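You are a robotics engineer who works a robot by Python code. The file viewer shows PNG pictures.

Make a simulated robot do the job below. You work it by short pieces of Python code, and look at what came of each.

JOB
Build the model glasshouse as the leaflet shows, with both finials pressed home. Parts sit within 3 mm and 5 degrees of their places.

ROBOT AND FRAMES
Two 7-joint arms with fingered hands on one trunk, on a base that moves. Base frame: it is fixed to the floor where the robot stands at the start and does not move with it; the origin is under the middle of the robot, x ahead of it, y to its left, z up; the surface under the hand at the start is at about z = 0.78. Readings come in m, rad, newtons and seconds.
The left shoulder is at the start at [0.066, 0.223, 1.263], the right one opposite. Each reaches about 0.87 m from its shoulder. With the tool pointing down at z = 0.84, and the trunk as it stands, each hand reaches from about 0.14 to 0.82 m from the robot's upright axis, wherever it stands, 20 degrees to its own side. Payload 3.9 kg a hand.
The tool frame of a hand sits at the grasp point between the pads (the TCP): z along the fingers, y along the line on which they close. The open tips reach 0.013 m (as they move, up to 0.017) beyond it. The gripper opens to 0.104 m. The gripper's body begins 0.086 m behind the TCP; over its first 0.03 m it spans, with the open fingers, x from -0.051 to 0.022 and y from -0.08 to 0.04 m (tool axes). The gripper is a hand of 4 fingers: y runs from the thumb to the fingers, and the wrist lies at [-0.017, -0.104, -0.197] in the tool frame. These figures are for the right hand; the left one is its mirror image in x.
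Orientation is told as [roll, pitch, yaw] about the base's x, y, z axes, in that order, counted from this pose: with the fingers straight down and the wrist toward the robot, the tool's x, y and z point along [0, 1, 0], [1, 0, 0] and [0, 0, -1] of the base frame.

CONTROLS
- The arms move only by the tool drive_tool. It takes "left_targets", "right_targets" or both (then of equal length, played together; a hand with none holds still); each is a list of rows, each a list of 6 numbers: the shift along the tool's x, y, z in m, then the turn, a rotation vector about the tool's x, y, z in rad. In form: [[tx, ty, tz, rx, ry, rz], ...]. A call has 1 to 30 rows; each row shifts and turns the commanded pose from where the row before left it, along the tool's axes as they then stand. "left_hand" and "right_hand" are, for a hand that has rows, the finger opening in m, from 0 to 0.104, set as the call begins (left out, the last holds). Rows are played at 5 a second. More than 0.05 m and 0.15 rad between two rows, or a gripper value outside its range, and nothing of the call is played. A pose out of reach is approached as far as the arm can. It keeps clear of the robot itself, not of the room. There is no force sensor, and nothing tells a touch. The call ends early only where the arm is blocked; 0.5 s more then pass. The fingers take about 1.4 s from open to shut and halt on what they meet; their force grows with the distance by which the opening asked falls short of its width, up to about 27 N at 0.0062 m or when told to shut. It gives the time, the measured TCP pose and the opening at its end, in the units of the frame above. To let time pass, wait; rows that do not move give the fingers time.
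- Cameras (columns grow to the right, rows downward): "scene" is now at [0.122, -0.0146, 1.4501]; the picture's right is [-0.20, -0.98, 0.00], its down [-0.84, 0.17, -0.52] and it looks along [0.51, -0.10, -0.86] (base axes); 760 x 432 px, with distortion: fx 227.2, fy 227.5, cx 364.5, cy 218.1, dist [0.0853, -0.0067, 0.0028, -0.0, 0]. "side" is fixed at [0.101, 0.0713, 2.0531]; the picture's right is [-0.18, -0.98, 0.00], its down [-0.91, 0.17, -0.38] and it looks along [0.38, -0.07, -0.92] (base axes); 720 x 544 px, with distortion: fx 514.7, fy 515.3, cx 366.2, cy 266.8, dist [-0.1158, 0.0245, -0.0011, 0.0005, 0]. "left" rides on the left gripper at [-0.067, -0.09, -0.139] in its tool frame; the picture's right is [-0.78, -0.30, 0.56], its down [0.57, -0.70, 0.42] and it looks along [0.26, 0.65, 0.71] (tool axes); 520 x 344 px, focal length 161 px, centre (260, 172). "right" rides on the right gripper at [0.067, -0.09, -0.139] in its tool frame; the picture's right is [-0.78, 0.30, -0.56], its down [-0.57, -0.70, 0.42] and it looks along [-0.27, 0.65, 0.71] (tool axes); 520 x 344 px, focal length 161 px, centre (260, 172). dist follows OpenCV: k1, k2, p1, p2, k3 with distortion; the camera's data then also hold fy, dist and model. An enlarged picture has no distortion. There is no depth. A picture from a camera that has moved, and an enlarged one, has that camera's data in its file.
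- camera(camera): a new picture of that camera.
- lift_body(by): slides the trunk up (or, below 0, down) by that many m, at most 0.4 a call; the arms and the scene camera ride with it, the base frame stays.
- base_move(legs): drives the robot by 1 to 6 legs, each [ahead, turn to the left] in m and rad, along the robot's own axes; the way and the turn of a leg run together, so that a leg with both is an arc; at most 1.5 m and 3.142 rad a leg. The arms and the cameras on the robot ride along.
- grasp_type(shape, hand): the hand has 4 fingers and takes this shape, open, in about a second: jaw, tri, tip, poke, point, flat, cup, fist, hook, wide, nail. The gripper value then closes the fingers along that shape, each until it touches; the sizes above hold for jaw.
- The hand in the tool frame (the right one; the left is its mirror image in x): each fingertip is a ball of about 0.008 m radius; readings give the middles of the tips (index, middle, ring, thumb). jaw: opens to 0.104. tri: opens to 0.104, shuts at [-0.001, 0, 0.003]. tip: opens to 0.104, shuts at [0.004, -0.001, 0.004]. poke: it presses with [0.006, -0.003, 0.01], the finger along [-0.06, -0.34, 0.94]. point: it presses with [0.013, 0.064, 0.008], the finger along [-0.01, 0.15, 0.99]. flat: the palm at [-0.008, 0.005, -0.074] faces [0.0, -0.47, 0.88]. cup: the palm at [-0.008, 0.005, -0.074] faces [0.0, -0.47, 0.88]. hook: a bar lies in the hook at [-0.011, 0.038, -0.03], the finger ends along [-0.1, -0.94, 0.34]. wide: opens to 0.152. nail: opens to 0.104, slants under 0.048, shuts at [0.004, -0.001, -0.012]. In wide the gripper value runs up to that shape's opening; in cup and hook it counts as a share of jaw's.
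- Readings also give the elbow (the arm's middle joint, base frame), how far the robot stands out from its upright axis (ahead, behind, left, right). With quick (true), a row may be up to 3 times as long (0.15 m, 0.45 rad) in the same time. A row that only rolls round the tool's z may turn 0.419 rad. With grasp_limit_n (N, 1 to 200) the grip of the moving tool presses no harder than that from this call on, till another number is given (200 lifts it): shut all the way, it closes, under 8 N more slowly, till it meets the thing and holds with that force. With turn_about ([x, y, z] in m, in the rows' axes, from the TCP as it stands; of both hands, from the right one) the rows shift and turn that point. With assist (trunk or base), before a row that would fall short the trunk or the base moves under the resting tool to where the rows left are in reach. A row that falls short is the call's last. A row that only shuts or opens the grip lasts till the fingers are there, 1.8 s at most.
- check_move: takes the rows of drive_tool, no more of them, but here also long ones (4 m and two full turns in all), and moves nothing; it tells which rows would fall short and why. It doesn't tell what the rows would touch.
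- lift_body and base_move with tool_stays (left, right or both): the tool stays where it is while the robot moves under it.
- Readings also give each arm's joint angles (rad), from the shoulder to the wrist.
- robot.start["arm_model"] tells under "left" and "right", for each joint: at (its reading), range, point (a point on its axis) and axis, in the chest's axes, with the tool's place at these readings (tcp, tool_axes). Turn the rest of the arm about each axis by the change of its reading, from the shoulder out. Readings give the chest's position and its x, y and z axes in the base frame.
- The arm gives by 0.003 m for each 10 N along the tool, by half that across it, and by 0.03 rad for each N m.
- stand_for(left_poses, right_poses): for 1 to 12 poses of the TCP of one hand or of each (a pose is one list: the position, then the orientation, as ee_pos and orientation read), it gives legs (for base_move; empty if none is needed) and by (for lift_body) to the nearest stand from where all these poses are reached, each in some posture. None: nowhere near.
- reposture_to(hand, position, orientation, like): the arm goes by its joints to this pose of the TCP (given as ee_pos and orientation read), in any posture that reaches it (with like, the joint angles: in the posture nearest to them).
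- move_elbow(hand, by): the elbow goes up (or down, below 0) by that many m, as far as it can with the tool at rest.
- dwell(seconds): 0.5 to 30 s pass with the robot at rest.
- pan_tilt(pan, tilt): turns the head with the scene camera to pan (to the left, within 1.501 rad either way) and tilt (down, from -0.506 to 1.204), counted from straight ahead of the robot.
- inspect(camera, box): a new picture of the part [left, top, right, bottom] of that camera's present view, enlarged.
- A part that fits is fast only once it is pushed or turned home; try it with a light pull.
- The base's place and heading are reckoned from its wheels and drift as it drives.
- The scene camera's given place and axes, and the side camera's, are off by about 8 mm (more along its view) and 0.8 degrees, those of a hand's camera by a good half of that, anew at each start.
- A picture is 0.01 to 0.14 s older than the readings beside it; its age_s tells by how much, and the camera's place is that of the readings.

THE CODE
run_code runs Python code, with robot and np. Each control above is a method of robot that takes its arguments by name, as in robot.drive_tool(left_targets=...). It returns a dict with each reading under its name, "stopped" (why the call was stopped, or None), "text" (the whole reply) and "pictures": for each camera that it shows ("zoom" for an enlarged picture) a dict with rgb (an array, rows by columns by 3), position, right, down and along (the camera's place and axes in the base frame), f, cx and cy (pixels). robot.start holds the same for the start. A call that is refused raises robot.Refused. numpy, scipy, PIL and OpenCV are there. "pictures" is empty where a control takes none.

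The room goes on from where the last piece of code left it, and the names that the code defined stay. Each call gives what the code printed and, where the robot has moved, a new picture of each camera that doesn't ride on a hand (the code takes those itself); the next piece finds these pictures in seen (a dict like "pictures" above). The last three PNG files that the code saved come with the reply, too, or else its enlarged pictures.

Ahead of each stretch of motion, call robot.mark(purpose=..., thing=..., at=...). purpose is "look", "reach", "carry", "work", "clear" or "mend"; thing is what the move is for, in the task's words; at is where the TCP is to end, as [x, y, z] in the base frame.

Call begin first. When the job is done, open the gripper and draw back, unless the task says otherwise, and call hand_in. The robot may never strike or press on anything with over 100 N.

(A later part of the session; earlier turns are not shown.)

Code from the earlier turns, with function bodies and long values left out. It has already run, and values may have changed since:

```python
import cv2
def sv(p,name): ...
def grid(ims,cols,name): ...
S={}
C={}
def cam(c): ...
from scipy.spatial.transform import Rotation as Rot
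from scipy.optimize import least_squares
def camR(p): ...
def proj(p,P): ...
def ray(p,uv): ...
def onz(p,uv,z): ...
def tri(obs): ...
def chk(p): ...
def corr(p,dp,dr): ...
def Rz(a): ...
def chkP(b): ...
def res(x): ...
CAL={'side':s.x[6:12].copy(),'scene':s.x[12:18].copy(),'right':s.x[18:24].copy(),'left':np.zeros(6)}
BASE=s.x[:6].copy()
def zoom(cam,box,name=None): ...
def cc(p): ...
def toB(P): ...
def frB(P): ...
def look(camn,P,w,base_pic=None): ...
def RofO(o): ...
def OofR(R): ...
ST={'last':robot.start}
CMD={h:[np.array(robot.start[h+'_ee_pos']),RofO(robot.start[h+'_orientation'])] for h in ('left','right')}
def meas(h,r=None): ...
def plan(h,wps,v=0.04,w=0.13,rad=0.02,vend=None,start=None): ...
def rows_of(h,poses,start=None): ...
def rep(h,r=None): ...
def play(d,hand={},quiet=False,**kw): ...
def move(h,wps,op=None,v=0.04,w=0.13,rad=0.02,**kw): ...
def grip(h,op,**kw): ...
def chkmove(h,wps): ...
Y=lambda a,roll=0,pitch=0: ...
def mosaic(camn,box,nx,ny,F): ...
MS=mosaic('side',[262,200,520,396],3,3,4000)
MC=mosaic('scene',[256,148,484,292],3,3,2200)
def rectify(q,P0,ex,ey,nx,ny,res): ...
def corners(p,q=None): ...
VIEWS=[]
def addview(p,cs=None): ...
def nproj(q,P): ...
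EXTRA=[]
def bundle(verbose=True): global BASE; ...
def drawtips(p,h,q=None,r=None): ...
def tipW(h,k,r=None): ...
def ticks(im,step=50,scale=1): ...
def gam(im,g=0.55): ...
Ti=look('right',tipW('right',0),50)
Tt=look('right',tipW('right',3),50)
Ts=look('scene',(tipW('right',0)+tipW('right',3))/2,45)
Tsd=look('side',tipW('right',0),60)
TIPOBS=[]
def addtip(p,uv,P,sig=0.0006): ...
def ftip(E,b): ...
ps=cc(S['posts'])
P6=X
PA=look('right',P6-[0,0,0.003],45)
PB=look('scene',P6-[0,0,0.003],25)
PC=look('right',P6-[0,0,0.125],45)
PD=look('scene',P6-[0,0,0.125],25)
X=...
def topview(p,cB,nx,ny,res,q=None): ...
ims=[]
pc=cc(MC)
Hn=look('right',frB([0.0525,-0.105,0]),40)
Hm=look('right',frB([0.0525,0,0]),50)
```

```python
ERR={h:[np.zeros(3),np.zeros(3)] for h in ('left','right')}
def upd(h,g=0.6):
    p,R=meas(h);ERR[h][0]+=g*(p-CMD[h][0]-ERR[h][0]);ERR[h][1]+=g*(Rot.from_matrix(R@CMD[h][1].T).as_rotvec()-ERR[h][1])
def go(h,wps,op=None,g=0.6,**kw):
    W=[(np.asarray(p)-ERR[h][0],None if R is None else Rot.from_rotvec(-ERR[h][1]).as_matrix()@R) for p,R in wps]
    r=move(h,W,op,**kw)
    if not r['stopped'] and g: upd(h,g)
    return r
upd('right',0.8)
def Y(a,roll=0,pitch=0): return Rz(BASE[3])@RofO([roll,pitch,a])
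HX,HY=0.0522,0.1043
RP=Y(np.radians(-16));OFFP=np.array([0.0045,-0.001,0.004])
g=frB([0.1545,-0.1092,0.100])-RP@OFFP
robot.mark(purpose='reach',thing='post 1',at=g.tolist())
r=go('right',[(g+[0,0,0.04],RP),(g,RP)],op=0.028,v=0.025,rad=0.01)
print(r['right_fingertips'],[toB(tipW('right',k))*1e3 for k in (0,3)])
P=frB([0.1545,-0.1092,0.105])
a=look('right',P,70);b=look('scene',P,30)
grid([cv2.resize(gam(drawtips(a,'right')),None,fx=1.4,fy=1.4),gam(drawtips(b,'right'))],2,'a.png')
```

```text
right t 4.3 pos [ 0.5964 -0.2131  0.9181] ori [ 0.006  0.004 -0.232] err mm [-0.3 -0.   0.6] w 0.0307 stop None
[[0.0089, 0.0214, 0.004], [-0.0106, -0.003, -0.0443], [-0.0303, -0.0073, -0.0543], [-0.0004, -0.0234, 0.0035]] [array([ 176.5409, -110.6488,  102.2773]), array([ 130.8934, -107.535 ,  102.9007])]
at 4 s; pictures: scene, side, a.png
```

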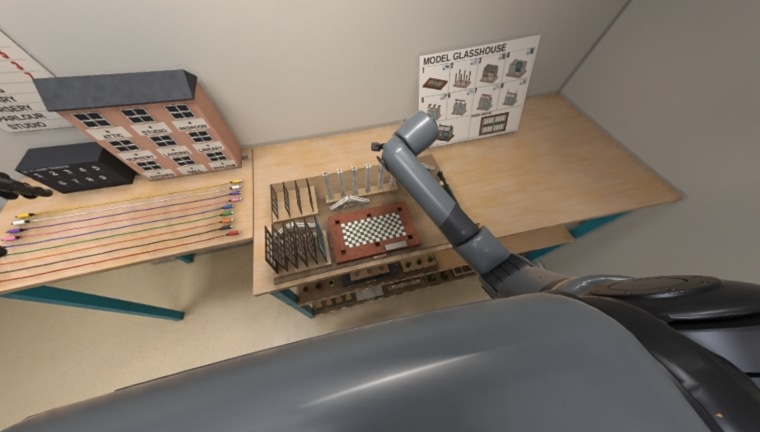

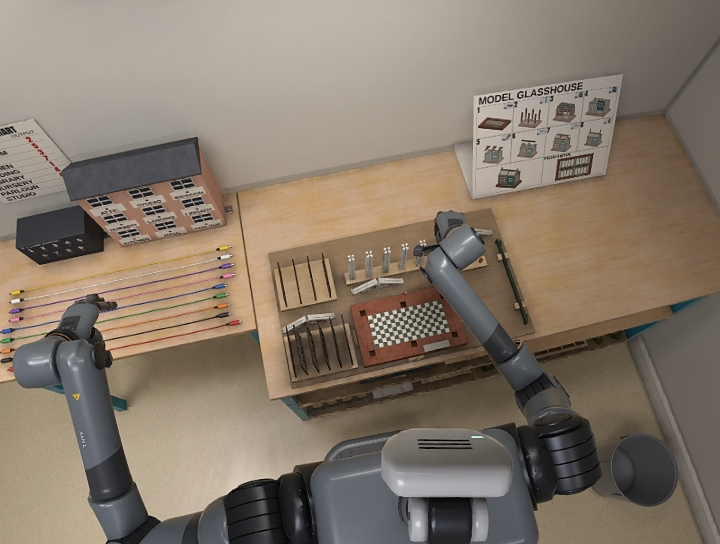

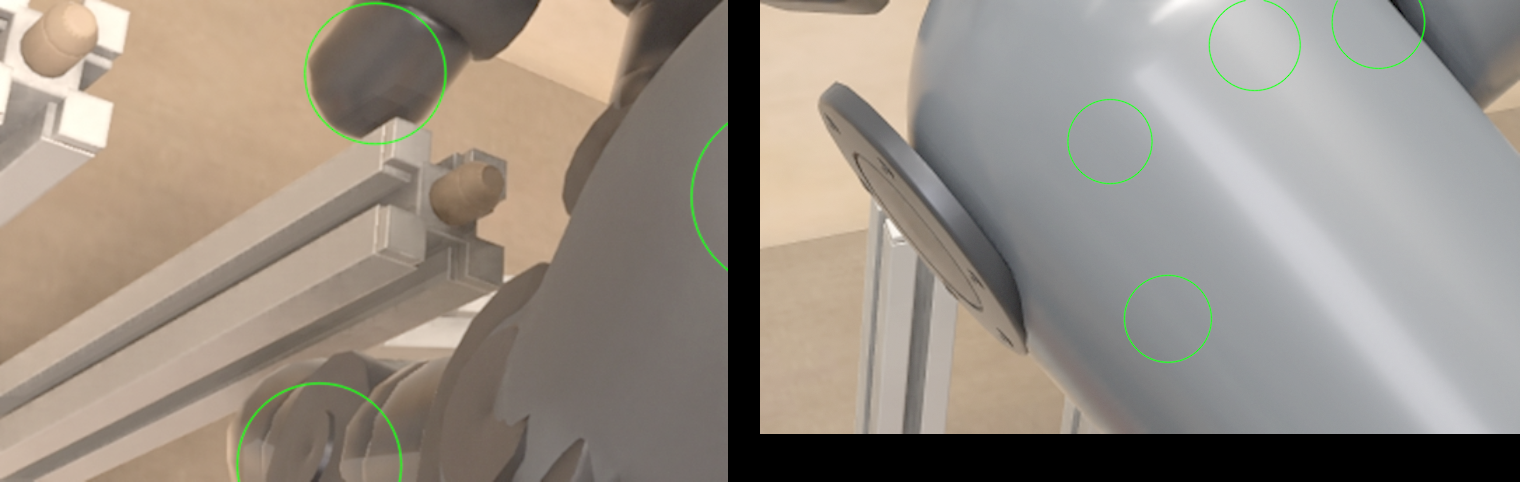

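```python
def poly3(im,q,P,col=(0,255,0),closed=False,sc=1):
    uv=((proj(q,np.array(P)))*sc-0.5);cv2.polylines(im,[np.round(uv*16).astype(np.int32)],closed,col,1,cv2.LINE_AA,4)
def boxedges(c,R,half):
    E=[]
    for ax in range(3):
        o=[i for i in range(3) if i!=ax]
        for s1 in(-1,1):
            for s2 in(-1,1):
                a=np.zeros(3);a[o[0]]=s1*half[o[0]];a[o[1]]=s2*half[o[1]];b=a.copy();a[ax]=-half[ax];b[ax]=half[ax]
                E.append([c+R@a,c+R@b])
    return E
def show(p,edges=[],sc=1.0,g=0.7,q=None,col=(0,255,0)):
    q=q or cc(p);im=gam(p['rgb'],g)
    if sc!=1: im=cv2.resize(im,None,fx=sc,fy=sc,interpolation=cv2.INTER_CUBIC)
    for e in edges: poly3(im,q,e,col,sc=sc)
    return im
r=grip('right',0.0,grasp_limit_n=12)
print(r['right_fingertips'],[toB(tipW('right',k))*1e3 for k in (0,3)])
E=boxedges(frB([0.1545,-0.1092,0.0573]),Rz(BASE[3]),[0.007,0.007,0.0617])
a=look('right',frB([0.1545,-0.1092,0.06]),110);b=look('scene',frB([0.1545,-0.1092,0.03]),50)
grid([show(a,E,1.5),show(b,E)],2,'a.png')
```

```text
right t 6.2 pos [ 0.5965 -0.213   0.9179] ori [ 0.006  0.004 -0.232] err mm [-0.2  0.1  0.4] w 0.0117 stop None
[[0.0079, 0.0109, 0.0043], [-0.0107, -0.0028, -0.0509], [-0.03, -0.0072, -0.0585], [-0.001, -0.0126, 0.0025]] [array([ 166.2633, -108.6843,  101.8133]), array([ 141.2383, -110.9343,  103.6538])]
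at 6 s; pictures: scene, side, a.png
```

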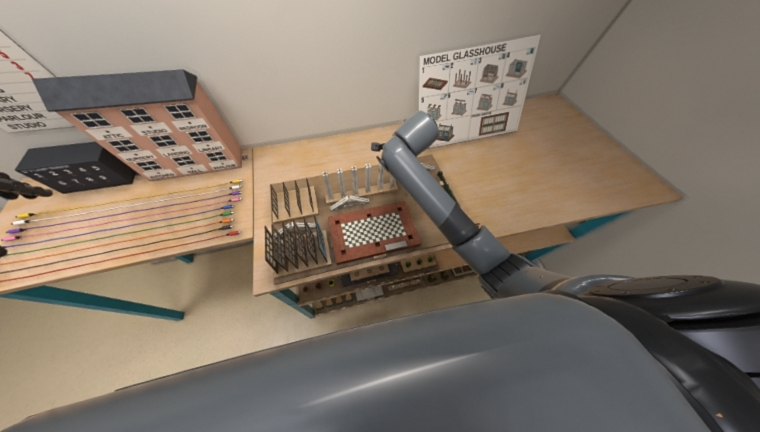

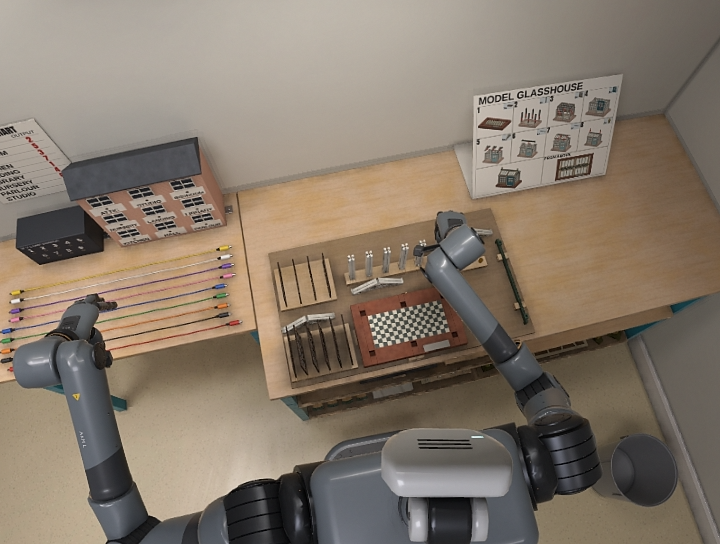

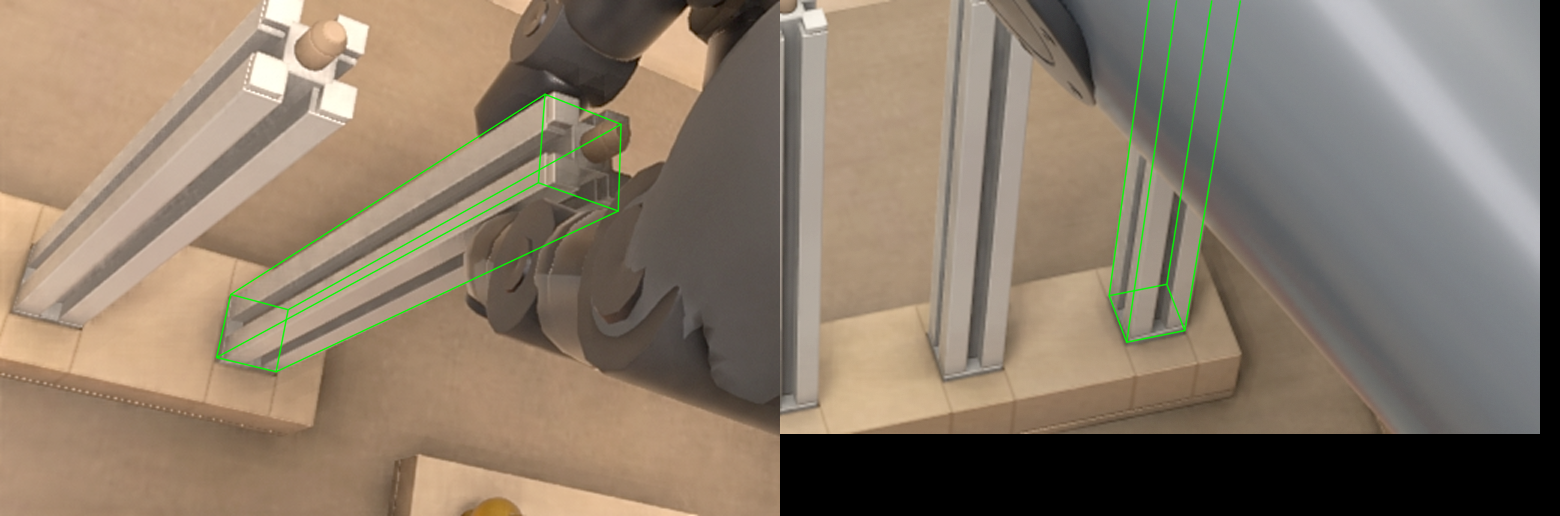

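```python
p,R=meas('right')
tgt=frB([-HX,-HY,0.131])-RP@np.array([0.0038,-0.0003,0.0035])
robot.mark(purpose='carry',thing='post 1',at=tgt.tolist())
r=go('right',[(p+[0,0,0.05],RP),(tgt+[0,0,0.02],RP),(tgt,RP)],v=0.035,rad=0.015)
print(r['right_fingertips'],[toB(tipW('right',k))*1e3 for k in (0,3)])
def local(p,cs):
    """camera refined on the checker corners cs"""
    q0=cc(p);P=chkP(BASE)[cs[:,0].astype(int)];d=np.linalg.norm(q0['position']-BASE[:3])
    f=lambda n:np.r_[((nproj(corr(q0,n[:3],n[3:]),P)-cs[:,1:])*d/0.0001).ravel(),n[:3]/0.001,n[3:]/0.003]
    s=least_squares(f,np.zeros(6),x_scale=1e-3,loss='soft_l1');return s.x,np.sqrt(np.mean(s.fun**2))
LOC={}
def fix(camn,add=False):
    p=look(camn,BASE[:3],{'right':260,'left':260,'scene':110,'side':120}[camn])
    cs=corners(p)
    if len(cs)<8: LOC[camn]=(p['position'].copy(),np.zeros(6));print(camn,'no checker',len(cs));return p
    n,rms=local(p,cs);LOC[camn]=(p['position'].copy(),n)
    print(camn,len(cs),'fix mm/mrad',np.round(n*1e3,1),'rms',round(rms,2))
    if add: addview(p,cs)
    return p
def cl(p):
    q=cc(p)
    if p['cam'] in LOC and np.allclose(LOC[p['cam']][0],p['position'],atol=2e-4):
        n=LOC[p['cam']][1];q=corr(q,n[:3],n[3:])
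    return q
w=fix('right',True);fix('scene');fix('side')
F=frB([-HX,-HY,0.008])
a=look('right',F,50);b=look('scene',F,25);c=look('side',F,30)
grid([ticks(gam(x['rgb'],.7)) for x in (a,b,c)]+[w['rgb']],2,'a.png')
```

```text
right t 8.9 pos [ 0.3891 -0.2148  0.9471] ori [ 0.    -0.002 -0.235] err mm [-0.8  1.2  0.5] w 0.0118 stop None
[[0.0083, 0.0097, 0.0028], [-0.0108, -0.002, -0.0568], [-0.0297, -0.0035, -0.0651], [0.0002, -0.0132, 0.003]] [array([ -42.054 , -101.3677,  132.5288]), array([ -66.2939, -102.9241,  132.283 ])]
right 119 fix mm/mrad [-0.2 -1.7 -0.6 -2.8  1.9  1.1] rms 0.93
scene 117 fix mm/mrad [ 0.2 -0.   0.1 -0.1  0.1  0.1] rms 0.45
side 119 fix mm/mrad [ 5.3  0.9 -1.2  0.6 -4.2  0.2] rms 0.7
at 9 s; pictures: scene, side, a.png
```

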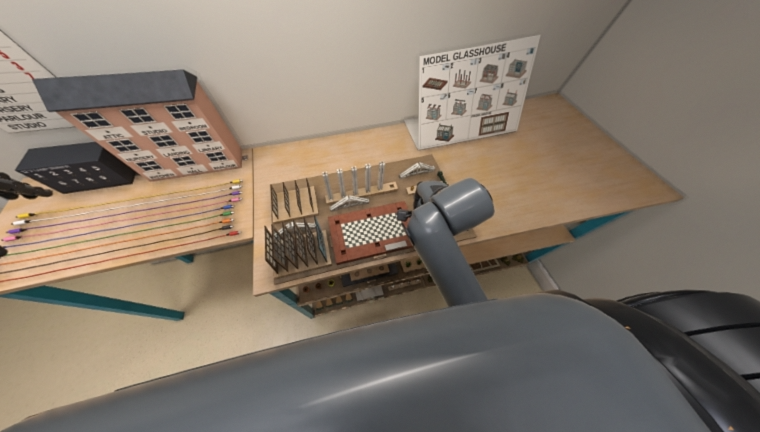

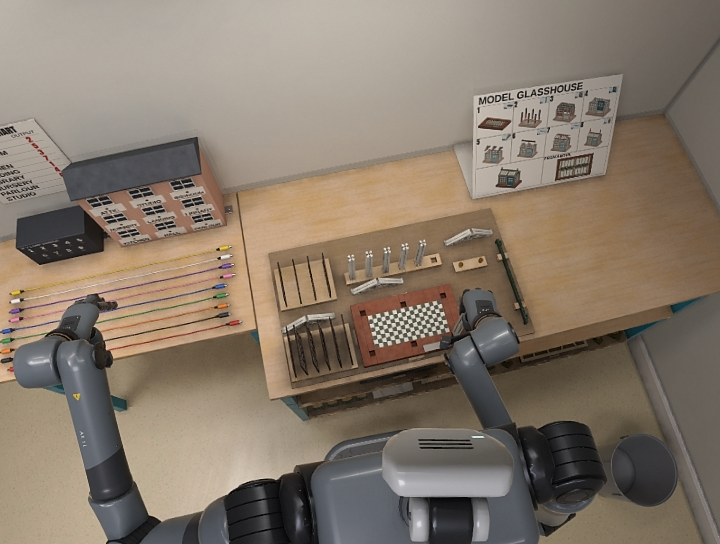

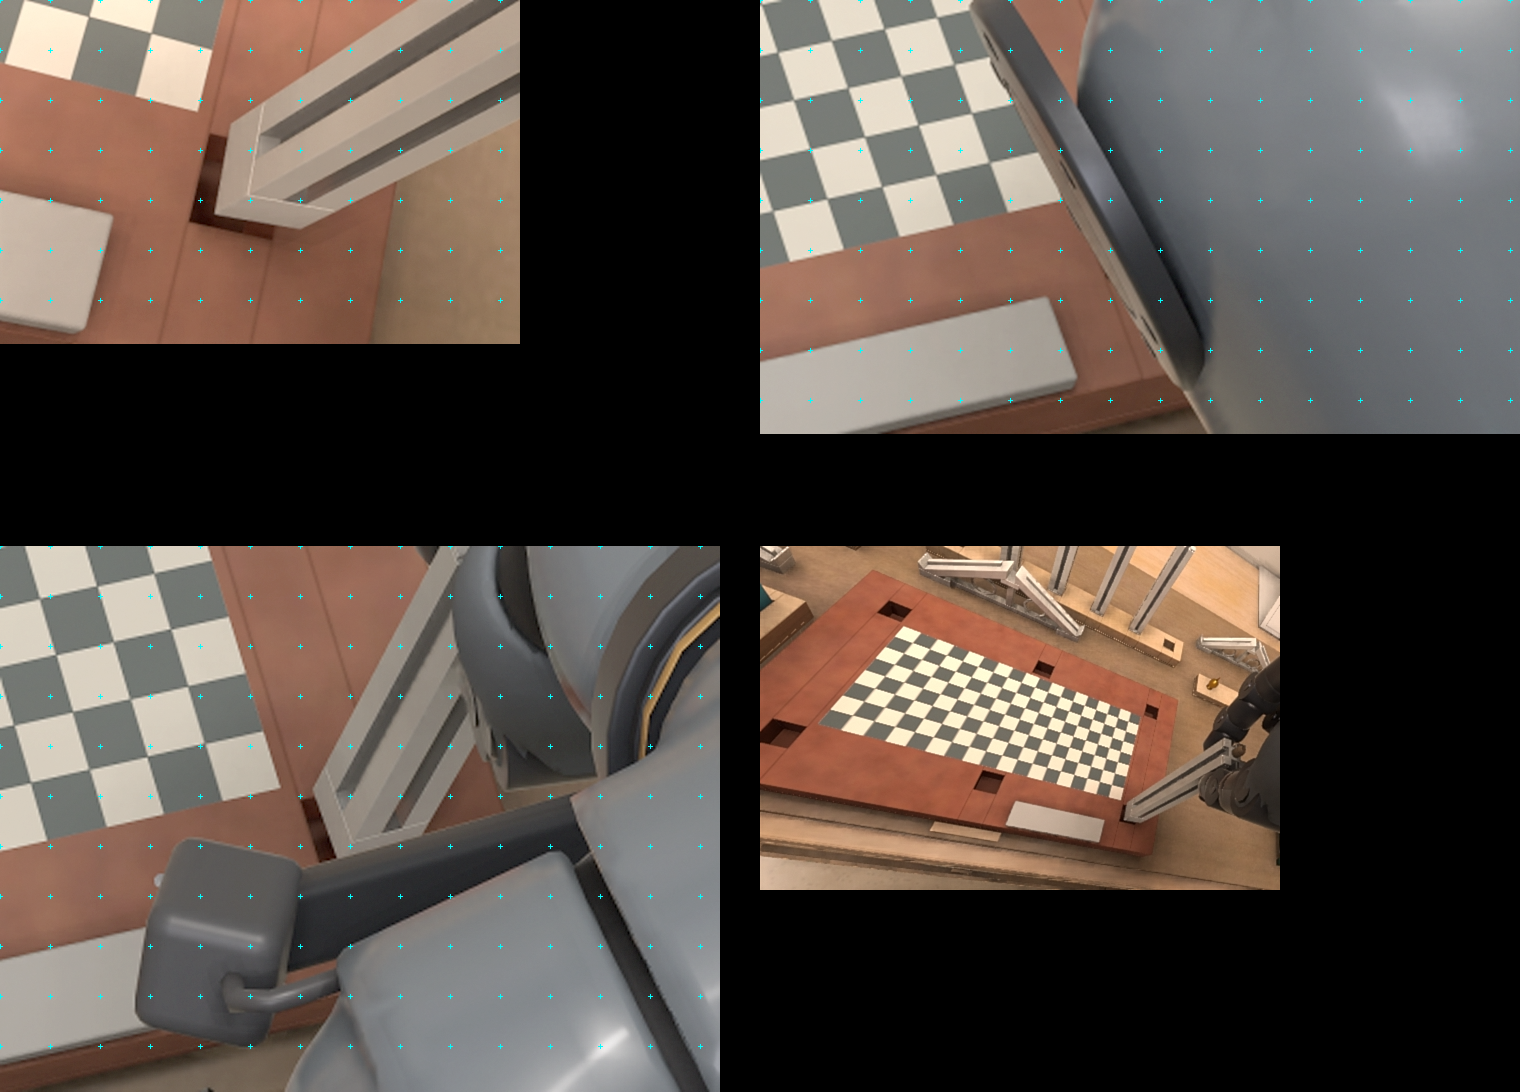

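```python
pz=look('side',BASE[:3],120);c1=corners(pz);c0=VIEWS[0]['cs']
d=(c1[:,1:]-c0[:,1:])*1.3e3;print('side zoom vs mosaic mm',d.mean(0),d.std(0))
A_=np.c_[np.ones(len(c0)),c0[:,1:]-c0[:,1:].mean(0)];print(np.linalg.lstsq(A_,c1[:,1:]-c0[:,1:],rcond=None)[0]*1e3)
s=bundle();print(s.x[30:].reshape(-1,6)*1e3)
fix('right');fix('scene');fix('side')
for nm,ua,uc in [('fl_b',(230,123),(313,244)),('fl_u',(263,104),(327,222)),('nl_u',(249,194),(352,297)),('nr_u',(334,210),(423,280))]:
    X,e=tri([(cl(a),ua),(cl(c),uc)]);print(nm,toB(X)*1e3,np.round(e[0]*1e3,2))
for uv in [(190,222),(209,133),(272,239)]: print(toB(onz(cl(a),uv,BASE[2]))*1e3)
```

```text
side zoom vs mosaic mm [ 0.0425 -0.0199] [0.0909 0.0663]
[[ 0.0327 -0.0153]
 [-0.222  -0.228 ]
 [-2.9458 -2.1027]]
BASE [ 0.4374 -0.106   0.812   0.0428] [10.5913 10.5035] sd [0.0011 0.0008 0.0018 0.0028] rms 0.7287918852715282
side [-0.0064  0.0051  0.0123  0.0062  0.0107 -0.0033] [0.0025 0.0021 0.0033 0.0017 0.0019 0.0026]
scene [ 0.0073  0.0036  0.0013 -0.014  -0.011  -0.0022] [0.0017 0.001  0.0022 0.0012 0.0018 0.0024]
right [-0.0037  0.0041 -0.0029 -0.0011  0.0007 -0.0035] [0.0006 0.0006 0.0019 0.002  0.0018 0.0022]
left [ 0.  0.  0.  0.  0. -0.] [0.003 0.003 0.003 0.005 0.005 0.005]
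[[-0.0308  0.0757  0.0292 -0.2047 -0.035   0.0165]
 [ 0.0103 -0.0065  0.0005  0.0031 -0.0307 -0.0068]
 [ 0.3478 -0.1218  0.0038  0.7915 -0.7611 -1.2622]
 [-0.2866  0.7471  0.248   1.0451  0.2605 -0.2548]
 [ 0.0503 -0.689  -0.3336 -1.466   1.2915  0.9619]]
right 119 fix mm/mrad [-0.2 -0.6 -0.6 -1.   2.4  1.1] rms 0.95
scene 117 fix mm/mrad [ 0.2 -0.2 -0.4 -0.5  0.3  0. ] rms 0.47
side 119 fix mm/mrad [ 4.9  0.9 -1.   0.5 -3.9  0.2] rms 0.68
fl_b [-45.7078 -97.6085   8.9845] 0.3
fl_u [-45.5498 -97.9758  21.9418] 0.28
nl_u [-59.7513 -97.8078  24.5886] 0.18
nr_u [ -61.117  -108.6865   31.5898] 0.22
[-59.3842 -97.4268   0.    ]
[-45.1856 -97.1535   0.    ]
[ -59.2279 -111.3165    0.    ]
at 9 s; pictures: 146_zoom.png, 148_zoom.png, 150_zoom.png
```

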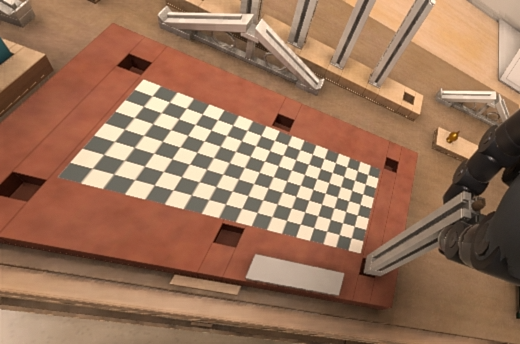

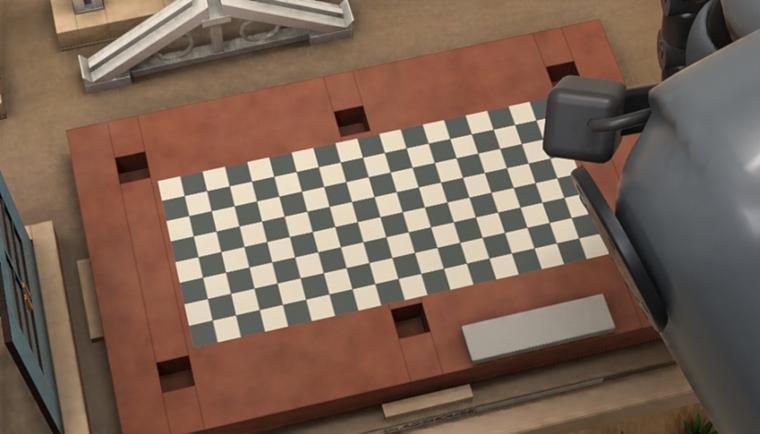

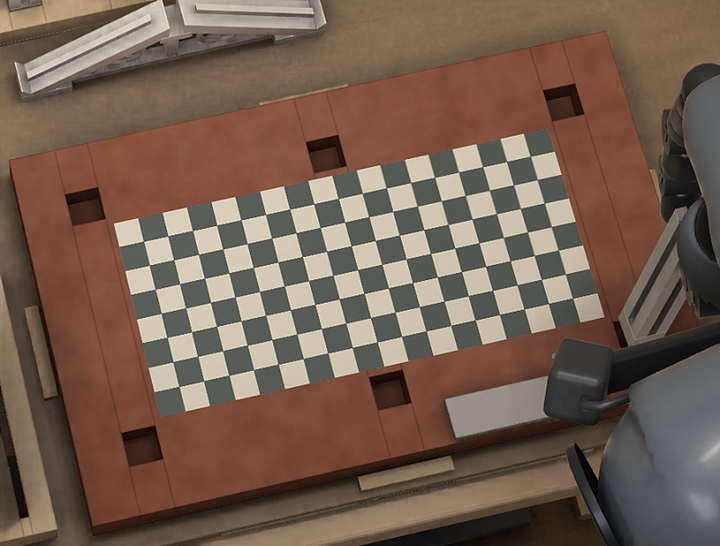

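```python
def local(p,cs):
    q0=cc(p);P=chkP(BASE)[cs[:,0].astype(int)];d=np.linalg.norm(q0['position']-BASE[:3])
    sp=0.001 if p['cam'] in('left','right') else 0.0002
    f=lambda n:np.r_[((nproj(corr(q0,n[:3],n[3:]),P)-cs[:,1:])*d/0.0002).ravel(),n[:3]/sp,n[3:]/0.003]
    s=least_squares(f,np.zeros(6),x_scale=1e-3);return s.x,np.sqrt(np.mean(s.fun**2))
fix('right');fix('scene');fix('side')
a=look('right',F+[0,0,0.006],26);t=look('right',frB([-0.054,-0.102,0.150]),40)
rk=look('scene',frB([0.1545,-0.1092,-0.004]),20);rk2=look('side',frB([0.1545,-0.1092,-0.004]),25)
grid([ticks(gam(a['rgb'],.8),25,1.5),ticks(gam(t['rgb'],.6),25,1.5),ticks(rk['rgb']),ticks(rk2['rgb'])],2,'a.png')
```

```text
right 119 fix mm/mrad [-0.1 -0.5 -0.5 -1.   2.1  1.1] rms 0.48
scene 117 fix mm/mrad [-0.  -0.  -0.1 -0.2  0.6  0. ] rms 0.25
side 119 fix mm/mrad [ 0.   0.  -0.  -0.3 -0.2 -0.5] rms 0.34
at 9 s; pictures: a.png
```

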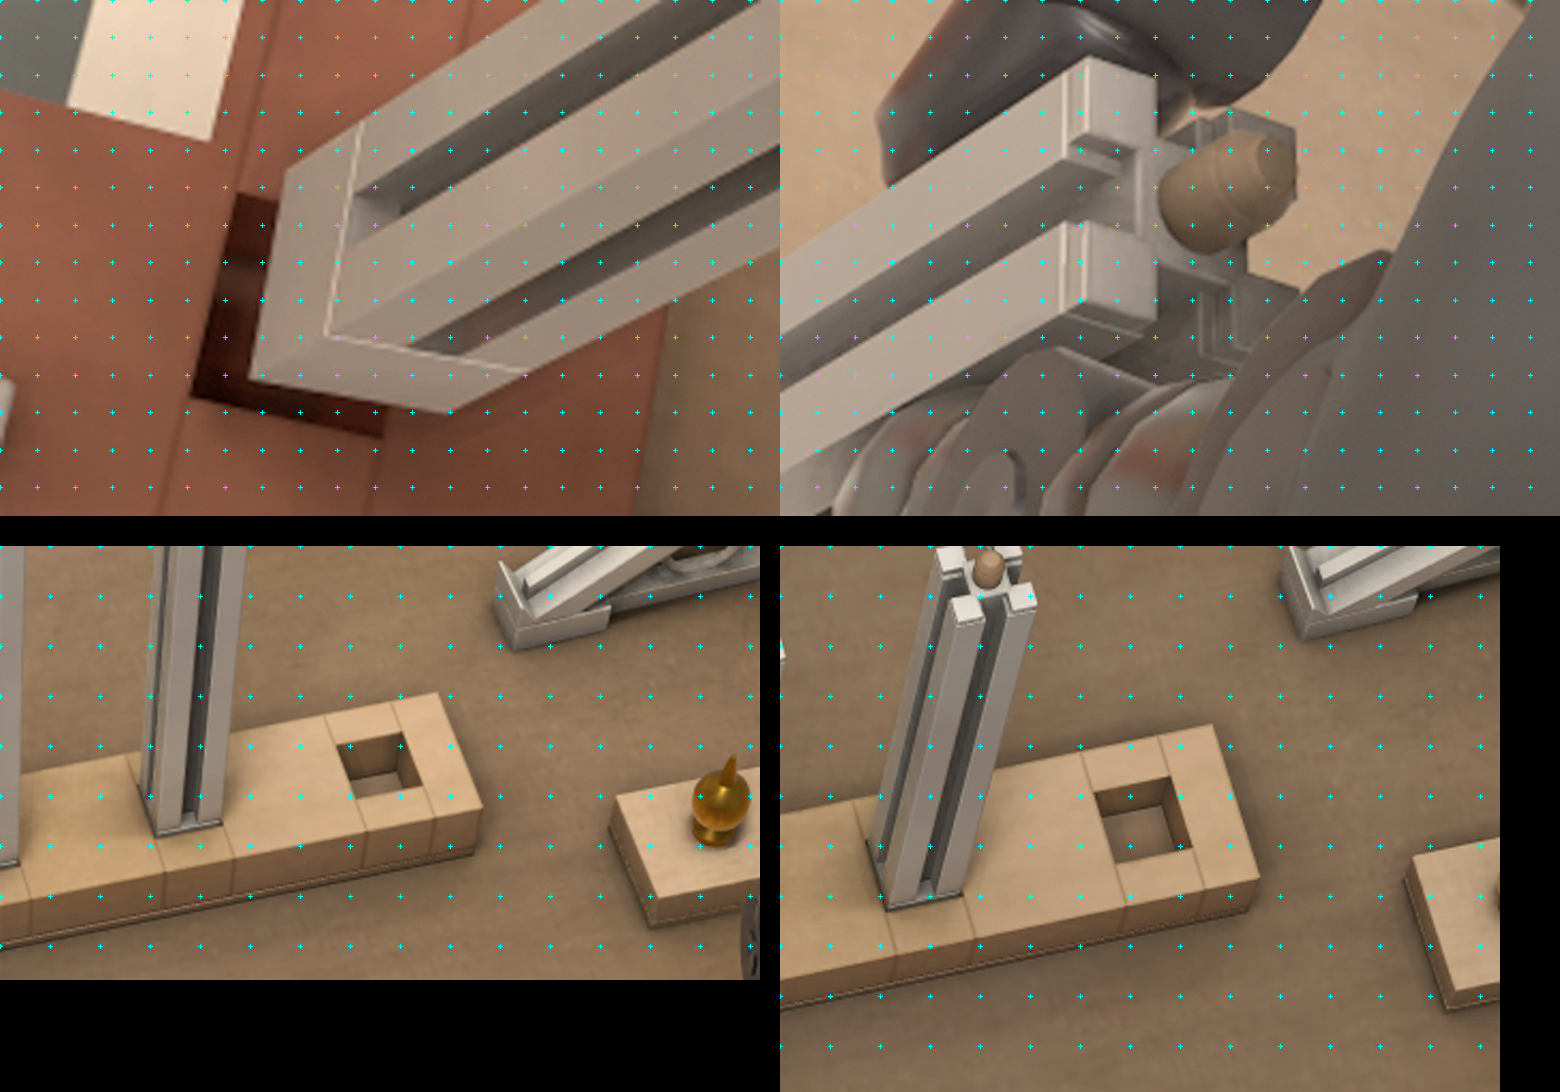

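```python
for ua,ub in [((336,197),(314,246)),((402,186),(391,230)),((423,240),(413,301)),((356,253),(335,318)),((396,224),(382,260))]:
    X,e=tri([(cl(rk),ua),(cl(rk2),ub)]);print(toB(X)*1e3,round(e[0]*1e3,2),toB(onz(cl(rk),ua,BASE[2]-0.0044))*1e3)
def poseB(x): return frB(x[:3]),Rz(BASE[3])@Rot.from_rotvec(x[3:6]).as_matrix()
qa,qt,qc=cl(a),cl(t),cl(c)
mid=(tipW('right',0)+tipW('right',3))/2
def f(x,w=None):
    c0,R=poseB(x);wf,wu,hf,L=x[6:]
    pt=lambda sx,sy,w,z:c0+R@np.array([sx*w/2,sy*w/2,z])
    r=[]
    for q,P,uv,sg in [(qa,pt(1,1,wf,0),(286,171),1.5),(qa,pt(-1,1,wf,0),(250,377),1.5),(qa,pt(-1,-1,wf,0),(449,414),1.5),(qa,pt(1,1,wu,hf),(362,121),1.5),(qa,pt(-1,1,wu,hf),(326,334),1.5),(qa,pt(-1,-1,wu,hf),(526,372),1.5),(qt,pt(1,1,wu,L-.002),(286,70),1.5),(qt,pt(-1,1,wu,L-.002),(280,305),1.5)]:
        r+=list((proj(q,P)[0]*1.5-uv)/sg)
    for P,uv in [(pt(1,1,wf,0),(313,244)),(pt(1,1,wu,hf),(327,222)),(pt(-1,1,wu,hf),(352,297))]:
        r+=list((proj(qc,P)[0]-uv)/1.5)
    r+=list((R.T@(mid-c0))[:2]/0.0007)
    return np.array(r)
s=least_squares(f,np.r_[-HX,-HY,0.01,0,0,0,.0137,.0135,.015,.138],x_scale=1e-3)
print(s.x*1e3,np.sqrt(np.diag(np.linalg.inv(s.jac.T@s.jac)))*1e3,np.round(s.fun,1))
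```

```text
[ 161.0043 -101.8777   -3.15  ] 0.12 [ 161.9462 -102.1452   -4.4   ]
[ 161.6116 -116.9464   -4.7069] 0.23 [ 161.4075 -116.6055   -4.4   ]
[ 147.1839 -117.1405   -5.347 ] 0.21 [ 146.5241 -116.6129   -4.4   ]
[ 146.7764 -102.0903   -4.6178] 0.1 [ 146.6272 -101.9255   -4.4   ]
[ 160.7667 -116.6006  -16.4873] 0.26 [ 151.9627 -112.355    -4.4   ]
[ -53.5495 -103.5279   13.5109  -11.0671   15.349    37.579    13.865    13.5887   13.5307  138.6758] [0.383  0.4731 1.4017 4.3056 3.7665 3.9323 0.1076 0.0893 0.2774 1.4549] [ 1.6 -0.6  0.   1.  -1.1 -0.1  1.   1.4  0.5 -0.  -0.3 -0.7 -0.1 -1.2  0.   1.2 -1.3  0.1 -2.   0.1 -1.2 -0.  -2.4  0.2]
at 9 s; pictures: none, as the robot has not moved
```

```python
from scipy.ndimage import map_coordinates,gaussian_filter
def feat(p,sig=1.0):
    im=p['rgb'].astype(np.float32)+8;l=np.log(im)
    Fm=np.dstack([l.mean(2),2.0*(l[...,0]-l[...,1]),1.0*(l[...,1]-l[...,2])])
    return np.dstack([gaussian_filter(Fm[...,k],sig) for k in range(3)])
def samp(edges,step=0.001):
    P=[];D=[]
    for a,b in edges:
        a=np.array(a,float);b=np.array(b,float);L=np.linalg.norm(b-a);n=max(2,int(L/step))
        for t in (np.arange(n)+0.5)/n: P.append(a+(b-a)*t);D.append((b-a)/L)
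    return np.array(P),np.array(D)
def profiles(Fm,uv,nrm,rng,tan=None):
    s_=np.arange(-rng-1,rng+1.01,0.5);X=uv[:,None,:]+s_[None,:,None]*nrm[:,None,:]-0.5
    V=0
    for o in(-1.5,0,1.5):
        Xo=X+o*np.c_[nrm[:,1],-nrm[:,0]][:,None,:]
        V=V+np.stack([map_coordinates(Fm[...,k],[Xo[...,1],Xo[...,0]],order=1,mode='nearest') for k in range(3)],-1)/3
    return s_[2:-2],np.linalg.norm(V[:,3:-1]-V[:,1:-3],axis=2)
def fitpart(items,c0,R0,sp=(.003,.003,.001),sr=(.03,.03,.06),extra=None,coarse=0.004,pivot=None,rngs=(0.0012,0.0007,0.0004),minresp=0.012):
    """items: [(pic, edges in part frame)]; pose in world; priors in base axes"""
    pivot=np.zeros(3) if pivot is None else np.array(pivot)
    def pose(x):
        R=Rot.from_rotvec(x[3:]).as_matrix()@R0;return c0+R0@pivot+x[:3]-R@pivot,R
    it=[(cl(p),feat(p),*samp(e)) for p,e in items];x=np.zeros(6)
    def geo(q,P,D,x):
        c,R=pose(x);W=c+P@R.T;uv=proj(q,W);t=proj(q,W+1e-4*D@R.T)-uv;t/=np.linalg.norm(t,axis=1)[:,None]
        H,Wd=q['rgb'].shape[:2];ok=(uv[:,0]>4)&(uv[:,1]>4)&(uv[:,0]<Wd-4)&(uv[:,1]<H-4)
        return uv,np.c_[-t[:,1],t[:,0]],ok,q['f']/((W-q['position'])@q['along'])
    if coarse:
        pre=[]
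        for q,Fm,P,D in it:
            uv,n,ok,sc=geo(q,P,D,x);s_,G=profiles(Fm,uv,n,int(coarse*2.2*sc.max())+2)
            Jm=np.stack([((geo(q,P,D,np.eye(6)[k]*1e-4)[0]-uv)*n).sum(1)/1e-4 for k in range(6)],1)
            pre.append((s_,np.sqrt(G[ok]),Jm[ok]))
        rs=np.random.RandomState(0);sg=np.r_[np.minimum(sp,coarse*.6),sr];best=np.zeros(6)
        def score(X):
            t=0
            for s_,G,Jm in pre:
                idx=np.clip(np.round((X@Jm.T-s_[0])*2).astype(int),0,len(s_)-1);t=t+G[np.arange(len(G))[None,:],idx].sum(1)
            return t-0.15*((X/np.r_[sp,sr])**2).sum(1)
        X=rs.randn(20000,6)*sg*[1,1,1,.6,.6,.6]
        for k in range(7):
            sc_=score(X);top=X[np.argsort(-sc_)[:60]];X=np.vstack([top,np.repeat(top,60,0)+rs.randn(3600,6)*sg*0.3*0.65**k])
        x=X[np.argmax(score(X))]
    for rg in rngs:
        M=[]
        for q,Fm,P,D in it:
            uv,n,ok,sc=geo(q,P,D,x);s_,G=profiles(Fm,uv,n,max(2,int(rg*sc.mean())))
            k=(G*np.exp(-0.5*(s_/(s_.max()+1))**2)).argmax(1);ok&=(k>0)&(k<len(s_)-1)&(G.max(1)>minresp);k=k.clip(1,len(s_)-2);i=np.arange(len(k))
            a_,b_,c_=G[i,k-1],G[i,k],G[i,k+1];d=s_[k]+0.5*np.clip(0.5*(a_-c_)/(a_-2*b_+c_-1e-9),-1,1)
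            M.append((q,P[ok],(uv+n*d[:,None])[ok],n[ok],sc[ok]))
        def f(x):
            c,R=pose(x);r=[((proj(q,c+P@R.T)-m)*n).sum(1)/sc/0.00015 for q,P,m,n,sc in M if len(P)]
            r=np.concatenate(r);r=np.sign(r)*np.sqrt(np.log1p(r*r))*0.5
            return np.r_[r,x/np.r_[sp,sr],extra(c,R) if extra else []]
        s=least_squares(f,x,x_scale=1e-3);x=s.x
    c,R=pose(x);sd=np.sqrt(np.diag(np.linalg.inv(s.jac.T@s.jac)))
    inl=[(int((np.abs(((proj(q,c+P@R.T)-m)*n).sum(1)/sc)<0.0002).sum()) if len(P) else 0,len(i_[2])) for (q,P,m,n,sc),i_ in zip(M,it)]
    return c,R,sd,inl
def rvB(R,Rn=np.eye(3)): return Rot.from_matrix(Rz(BASE[3]).T@R@Rn.T).as_rotvec()
PW,PL=0.0137,0.136
def postedges(q,c,R,z1=0.095,bottom=True,z0=0.0):
    v=R.T@(q['position']-c);sx,sy=np.sign(v[0]),np.sign(v[1]);h=PW/2
    E=[[(-sx*h,sy*h,z0),(-sx*h,sy*h,z1)],[(sx*h,-sy*h,z0),(sx*h,-sy*h,z1)]]
    if bottom: E+=3*[[(-sx*h,sy*h,0),(sx*h,sy*h,0)],[(sx*h,sy*h,0),(sx*h,-sy*h,0)]]
    return E
HOLD={}
def sethold(h,c,R):
    t,Rt=meas(h);HOLD[h]=(Rt.T@(c-t),Rt.T@R)
def held(h):
    t,Rt=meas(h);return t+Rt@HOLD[h][0],Rt@HOLD[h][1]
def toolfor(h,c,R):
    Rt=R@HOLD[h][1].T;return c-Rt@HOLD[h][0],Rt
def nudge(h,cRs,**kw):
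    """move so that the held part goes from where it is (as measured) to the given poses"""
    t,Rt=meas(h);W=[]
    for c,R in cRs:
        t2,R2=toolfor(h,c,R);W.append((CMD[h][0]+t2-t,R2@Rt.T@CMD[h][1]))
    return move(h,W,**kw)
def wedges(c,R,E): return [[c+R@np.array(a),c+R@np.array(b)] for a,b in E]
def holesq(hole,w=0.0143): return [[frB([hole[0]+a*w/2,hole[1]+b*w/2,0]) for a,b in [(1,1),(-1,1),(-1,-1),(1,-1),(1,1)]]]
def seepost(hole,name='a.png',h='right',sp=(.003,.003,.0005),coarse=0.004,bottom=True,z0=0):
    fix(h);c,R=held(h)
    a=look(h,c+[0,0,0.006],34);b=look(h,c+[0,0,0.06],100)
    E=postedges(cl(a),c,R,bottom=bottom,z0=z0)
    c,R,sd,inl=fitpart([(a,E),(b,E[:2])],c,R,sp=sp,sr=(.02,.02,.05),coarse=coarse)
    sethold(h,c,R)
    print('foot-hole mm',np.round((toB(c)-[hole[0],hole[1],0])*1e3,2),'rot deg',np.round(np.degrees(rvB(R)),2),inl)
    W=wedges(c,R,E[:4]);grid([show(a,W+holesq(hole),1.3,q=cl(a)),show(b,W,1.3,q=cl(b))],2,name)
    return c,R
sethold('right',*poseB(np.r_[-0.0536,-0.1035,0.0131,-0.011,0.015,0.0376]))
c,R=seepost((-HX,-HY),'b.png')
RB=Rz(BASE[3])
```

```text
right 119 fix mm/mrad [-0.1 -0.5 -0.5 -1.   2.1  1.1] rms 0.48
foot-hole mm [-1.69  1.2  13.99] rot deg [-1.33  0.19  2.01] [(177, 268), (179, 190)]
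at 9 s; pictures: b.png
```

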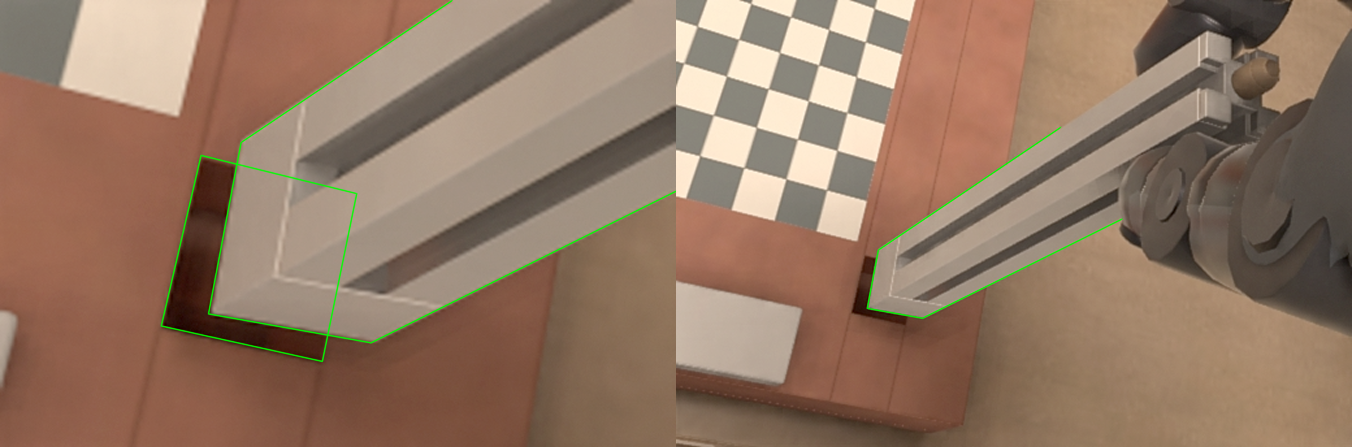

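```python
def seepost(hole,name='a.png',h='right',sp=(.003,.003,.0002),coarse=0.004,bottom=True,z0=0):
    fix(h);c,R=held(h)
    a=look(h,c+[0,0,0.010],34);b=look(h,c+[0,0,0.06],100)
    E=postedges(cl(a),c,R,bottom=bottom,z0=z0)
    mid=(tipW(h,0)+tipW(h,3))/2
    c,R,sd,inl=fitpart([(a,E),(b,E[:2])],c,R,sp=sp,sr=(.02,.02,.05),coarse=coarse,extra=lambda c,R:(R.T@(mid-c))[:2]/0.0003)
    sethold(h,c,R)
    print('foot-hole mm',np.round((toB(c)-[hole[0],hole[1],0])*1e3,2),'rot deg',np.round(np.degrees(rvB(R)),2),inl,'tips off',np.round(R.T@(mid-c)*1e3,1))
    W=wedges(c,R,E[:4]);grid([show(a,W+holesq(hole),1.3,q=cl(a)),show(b,W,1.3,q=cl(b))],2,name)
    return c,R
sethold('right',*poseB(np.r_[-0.0536,-0.1035,0.0131,-0.011,0.015,0.0376]))
c,R=seepost((-HX,-HY))
r=nudge('right',[(frB([-HX,-HY,0.0022]),RB)],v=0.008)
c,R=seepost((-HX,-HY),coarse=0.002)
```

```text
right 119 fix mm/mrad [-0.1 -0.5 -0.5 -1.   2.   1.1] rms 0.48
foot-hole mm [-1.53  1.01 13.28] rot deg [-0.99  0.45  1.66] [(182, 268), (170, 190)] tips off [ -0.6  -0.9 118.9]
right t 9.6 pos [ 0.3895 -0.2185  0.9353] ori [ 0.021 -0.009 -0.269] err mm [-0.9  0.6 -0.1] w 0.0118 stop None
right 119 fix mm/mrad [ 0.  -0.8  0.9 -0.6  0.3  0. ] rms 0.49
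foot-hole mm [1.3  0.43 1.75] rot deg [ 0.11 -0.27 -0.49] [(179, 268), (176, 190)] tips off [ -1.5  -1.7 118.7]
at 10 s; pictures: scene, side, a.png
```

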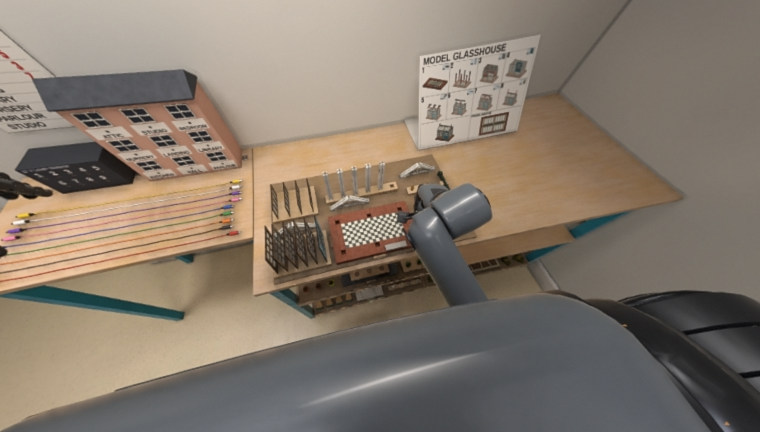

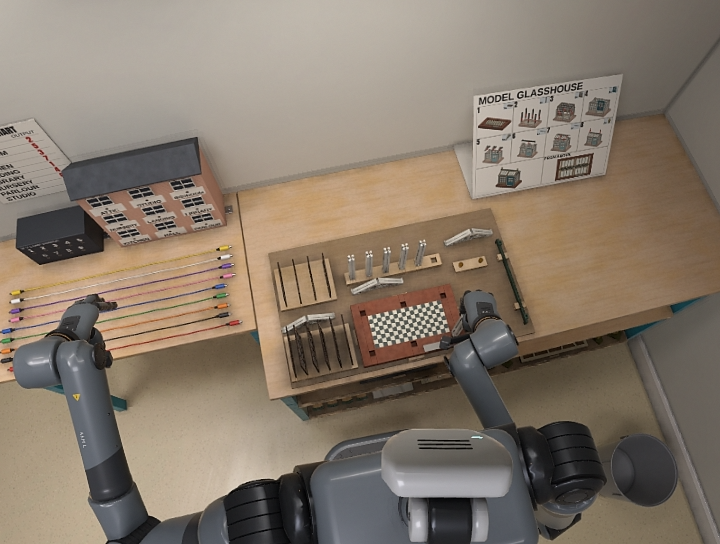

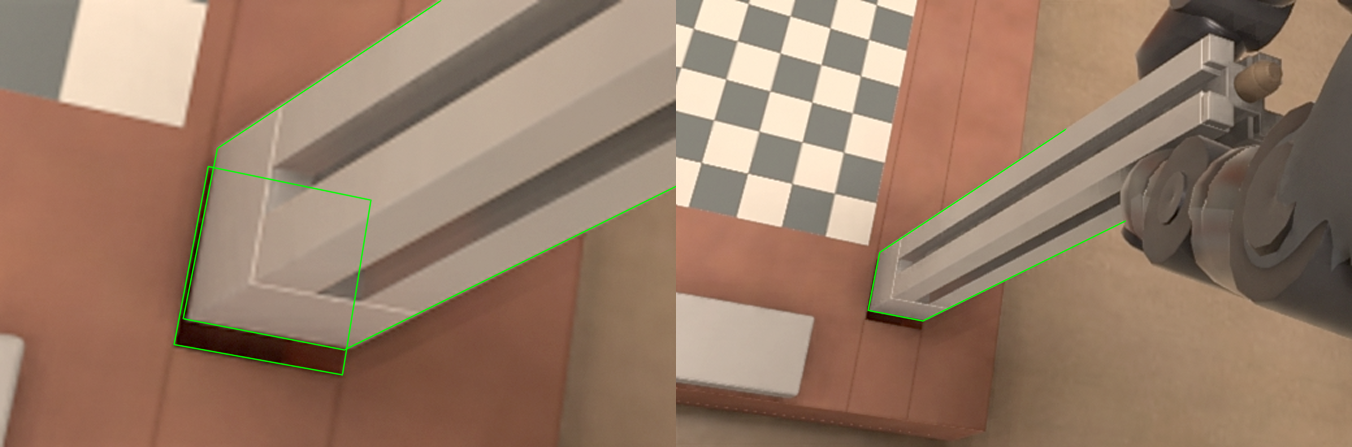

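```python
def true(h):
    """tool pose, corrected by the last checker fix of the hand's camera if it is still valid"""
    t,Rt=meas(h)
    if h in LOC and len(LOC[h])>2 and LOC[h][2]==ST['last']['clock']:
        dR,dt=LOC[h][3];return dR@t+dt,dR@Rt
    return t,Rt
def fix(camn,add=False,verbose=False,w=None):
    p=look(camn,BASE[:3],w or {'right':260,'left':260,'scene':110,'side':120}[camn])
    cs=corners(p)
    if len(cs)<8: n=np.zeros(6);print(camn,'no checker',len(cs))
    else:
        n,rms=local(p,cs)
        if verbose or rms>0.8 or len(cs)<25: print(camn,len(cs),'fix mm/mrad',np.round(n*1e3,1),'rms',round(rms,2))
        if add: addview(p,cs)
    q0=cc(p);q1=corr(q0,n[:3],n[3:]);dR=camR(q1)@np.linalg.inv(camR(q0))
    LOC[camn]=(p['position'].copy(),n,ST['last']['clock'],(dR,q1['position']-dR@q0['position']))
    return p
def ortho(R): return Rot.from_matrix(R).as_matrix()
def tipT(h,k):
    t,R=true(h);return t+R@np.array(ST['last'][h+'_fingertips'][k])
def sethold(h,c,R):
    t,Rt=true(h);HOLD[h]=(Rt.T@(c-t),ortho(Rt.T@R))
def held(h):
    t,Rt=true(h);return t+Rt@HOLD[h][0],ortho(Rt@HOLD[h][1])
def nudge(h,cRs,**kw):
    t,Rt=true(h);W=[];c0,R0_=held(h)
    for c,R in cRs:
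        t2,R2=toolfor(h,c,R0_ if R is None else R);W.append((CMD[h][0]+t2-t,ortho(R2@Rt.T@CMD[h][1])))
    return move(h,W,**kw)
def seepost(hole,name='a.png',h='right',sp=(.003,.003,.0002),coarse=0.004,bottom=True,z0=0):
    fix(h);c,R=held(h)
    a=look(h,c+[0,0,0.010],34);b=look(h,c+[0,0,0.06],100)
    E=postedges(cl(a),c,R,bottom=bottom,z0=z0)
    mid=(tipT(h,0)+tipT(h,3))/2
    c,R,sd,inl=fitpart([(a,E),(b,E[:2])],c,R,sp=sp,sr=(.02,.02,.05),coarse=coarse,extra=lambda c,R:(R.T@(mid-c))[:2]/0.0005)
    sethold(h,c,R)
    print('foot-hole mm',np.round((toB(c)-[hole[0],hole[1],0])*1e3,2),'rot deg',np.round(np.degrees(rvB(R)),2),inl,'tips off',np.round(R.T@(mid-c)*1e3,1),'hold',np.round(HOLD[h][0]*1e3,1))
    W=wedges(c,R,E[:4]);grid([show(a,W+holesq(hole),1.3,q=cl(a)),show(b,W,1.3,q=cl(b))],2,name)
    return c,R
fix('right');sethold('right',c,R);c,R=seepost((-HX,-HY),coarse=0.001)
r=nudge('right',[(frB([-HX,-HY,0.0007]),None)],v=0.008)
c,R=seepost((-HX,-HY),coarse=0.002)
```

```text
foot-hole mm [1.23 0.47 1.92] rot deg [ 0.17 -0.17 -0.64] [(184, 268), (185, 190)] tips off [ -0.6  -1.8 118.2] hold [  4.1  -2.5 121.1]
right t 10.2 pos [ 0.389  -0.2193  0.9355] ori [ 0.021 -0.009 -0.269] err mm [-0.2  0.3  1.3] w 0.0118 stop None
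foot-hole mm [0.76 0.98 3.67] rot deg [ 0.89 -0.46 -0.75] [(183, 268), (187, 190)] tips off [ -0.   -1.3 118.1] hold [  4.8  -2.9 121. ]
at 10 s; pictures: scene, side, a.png
```

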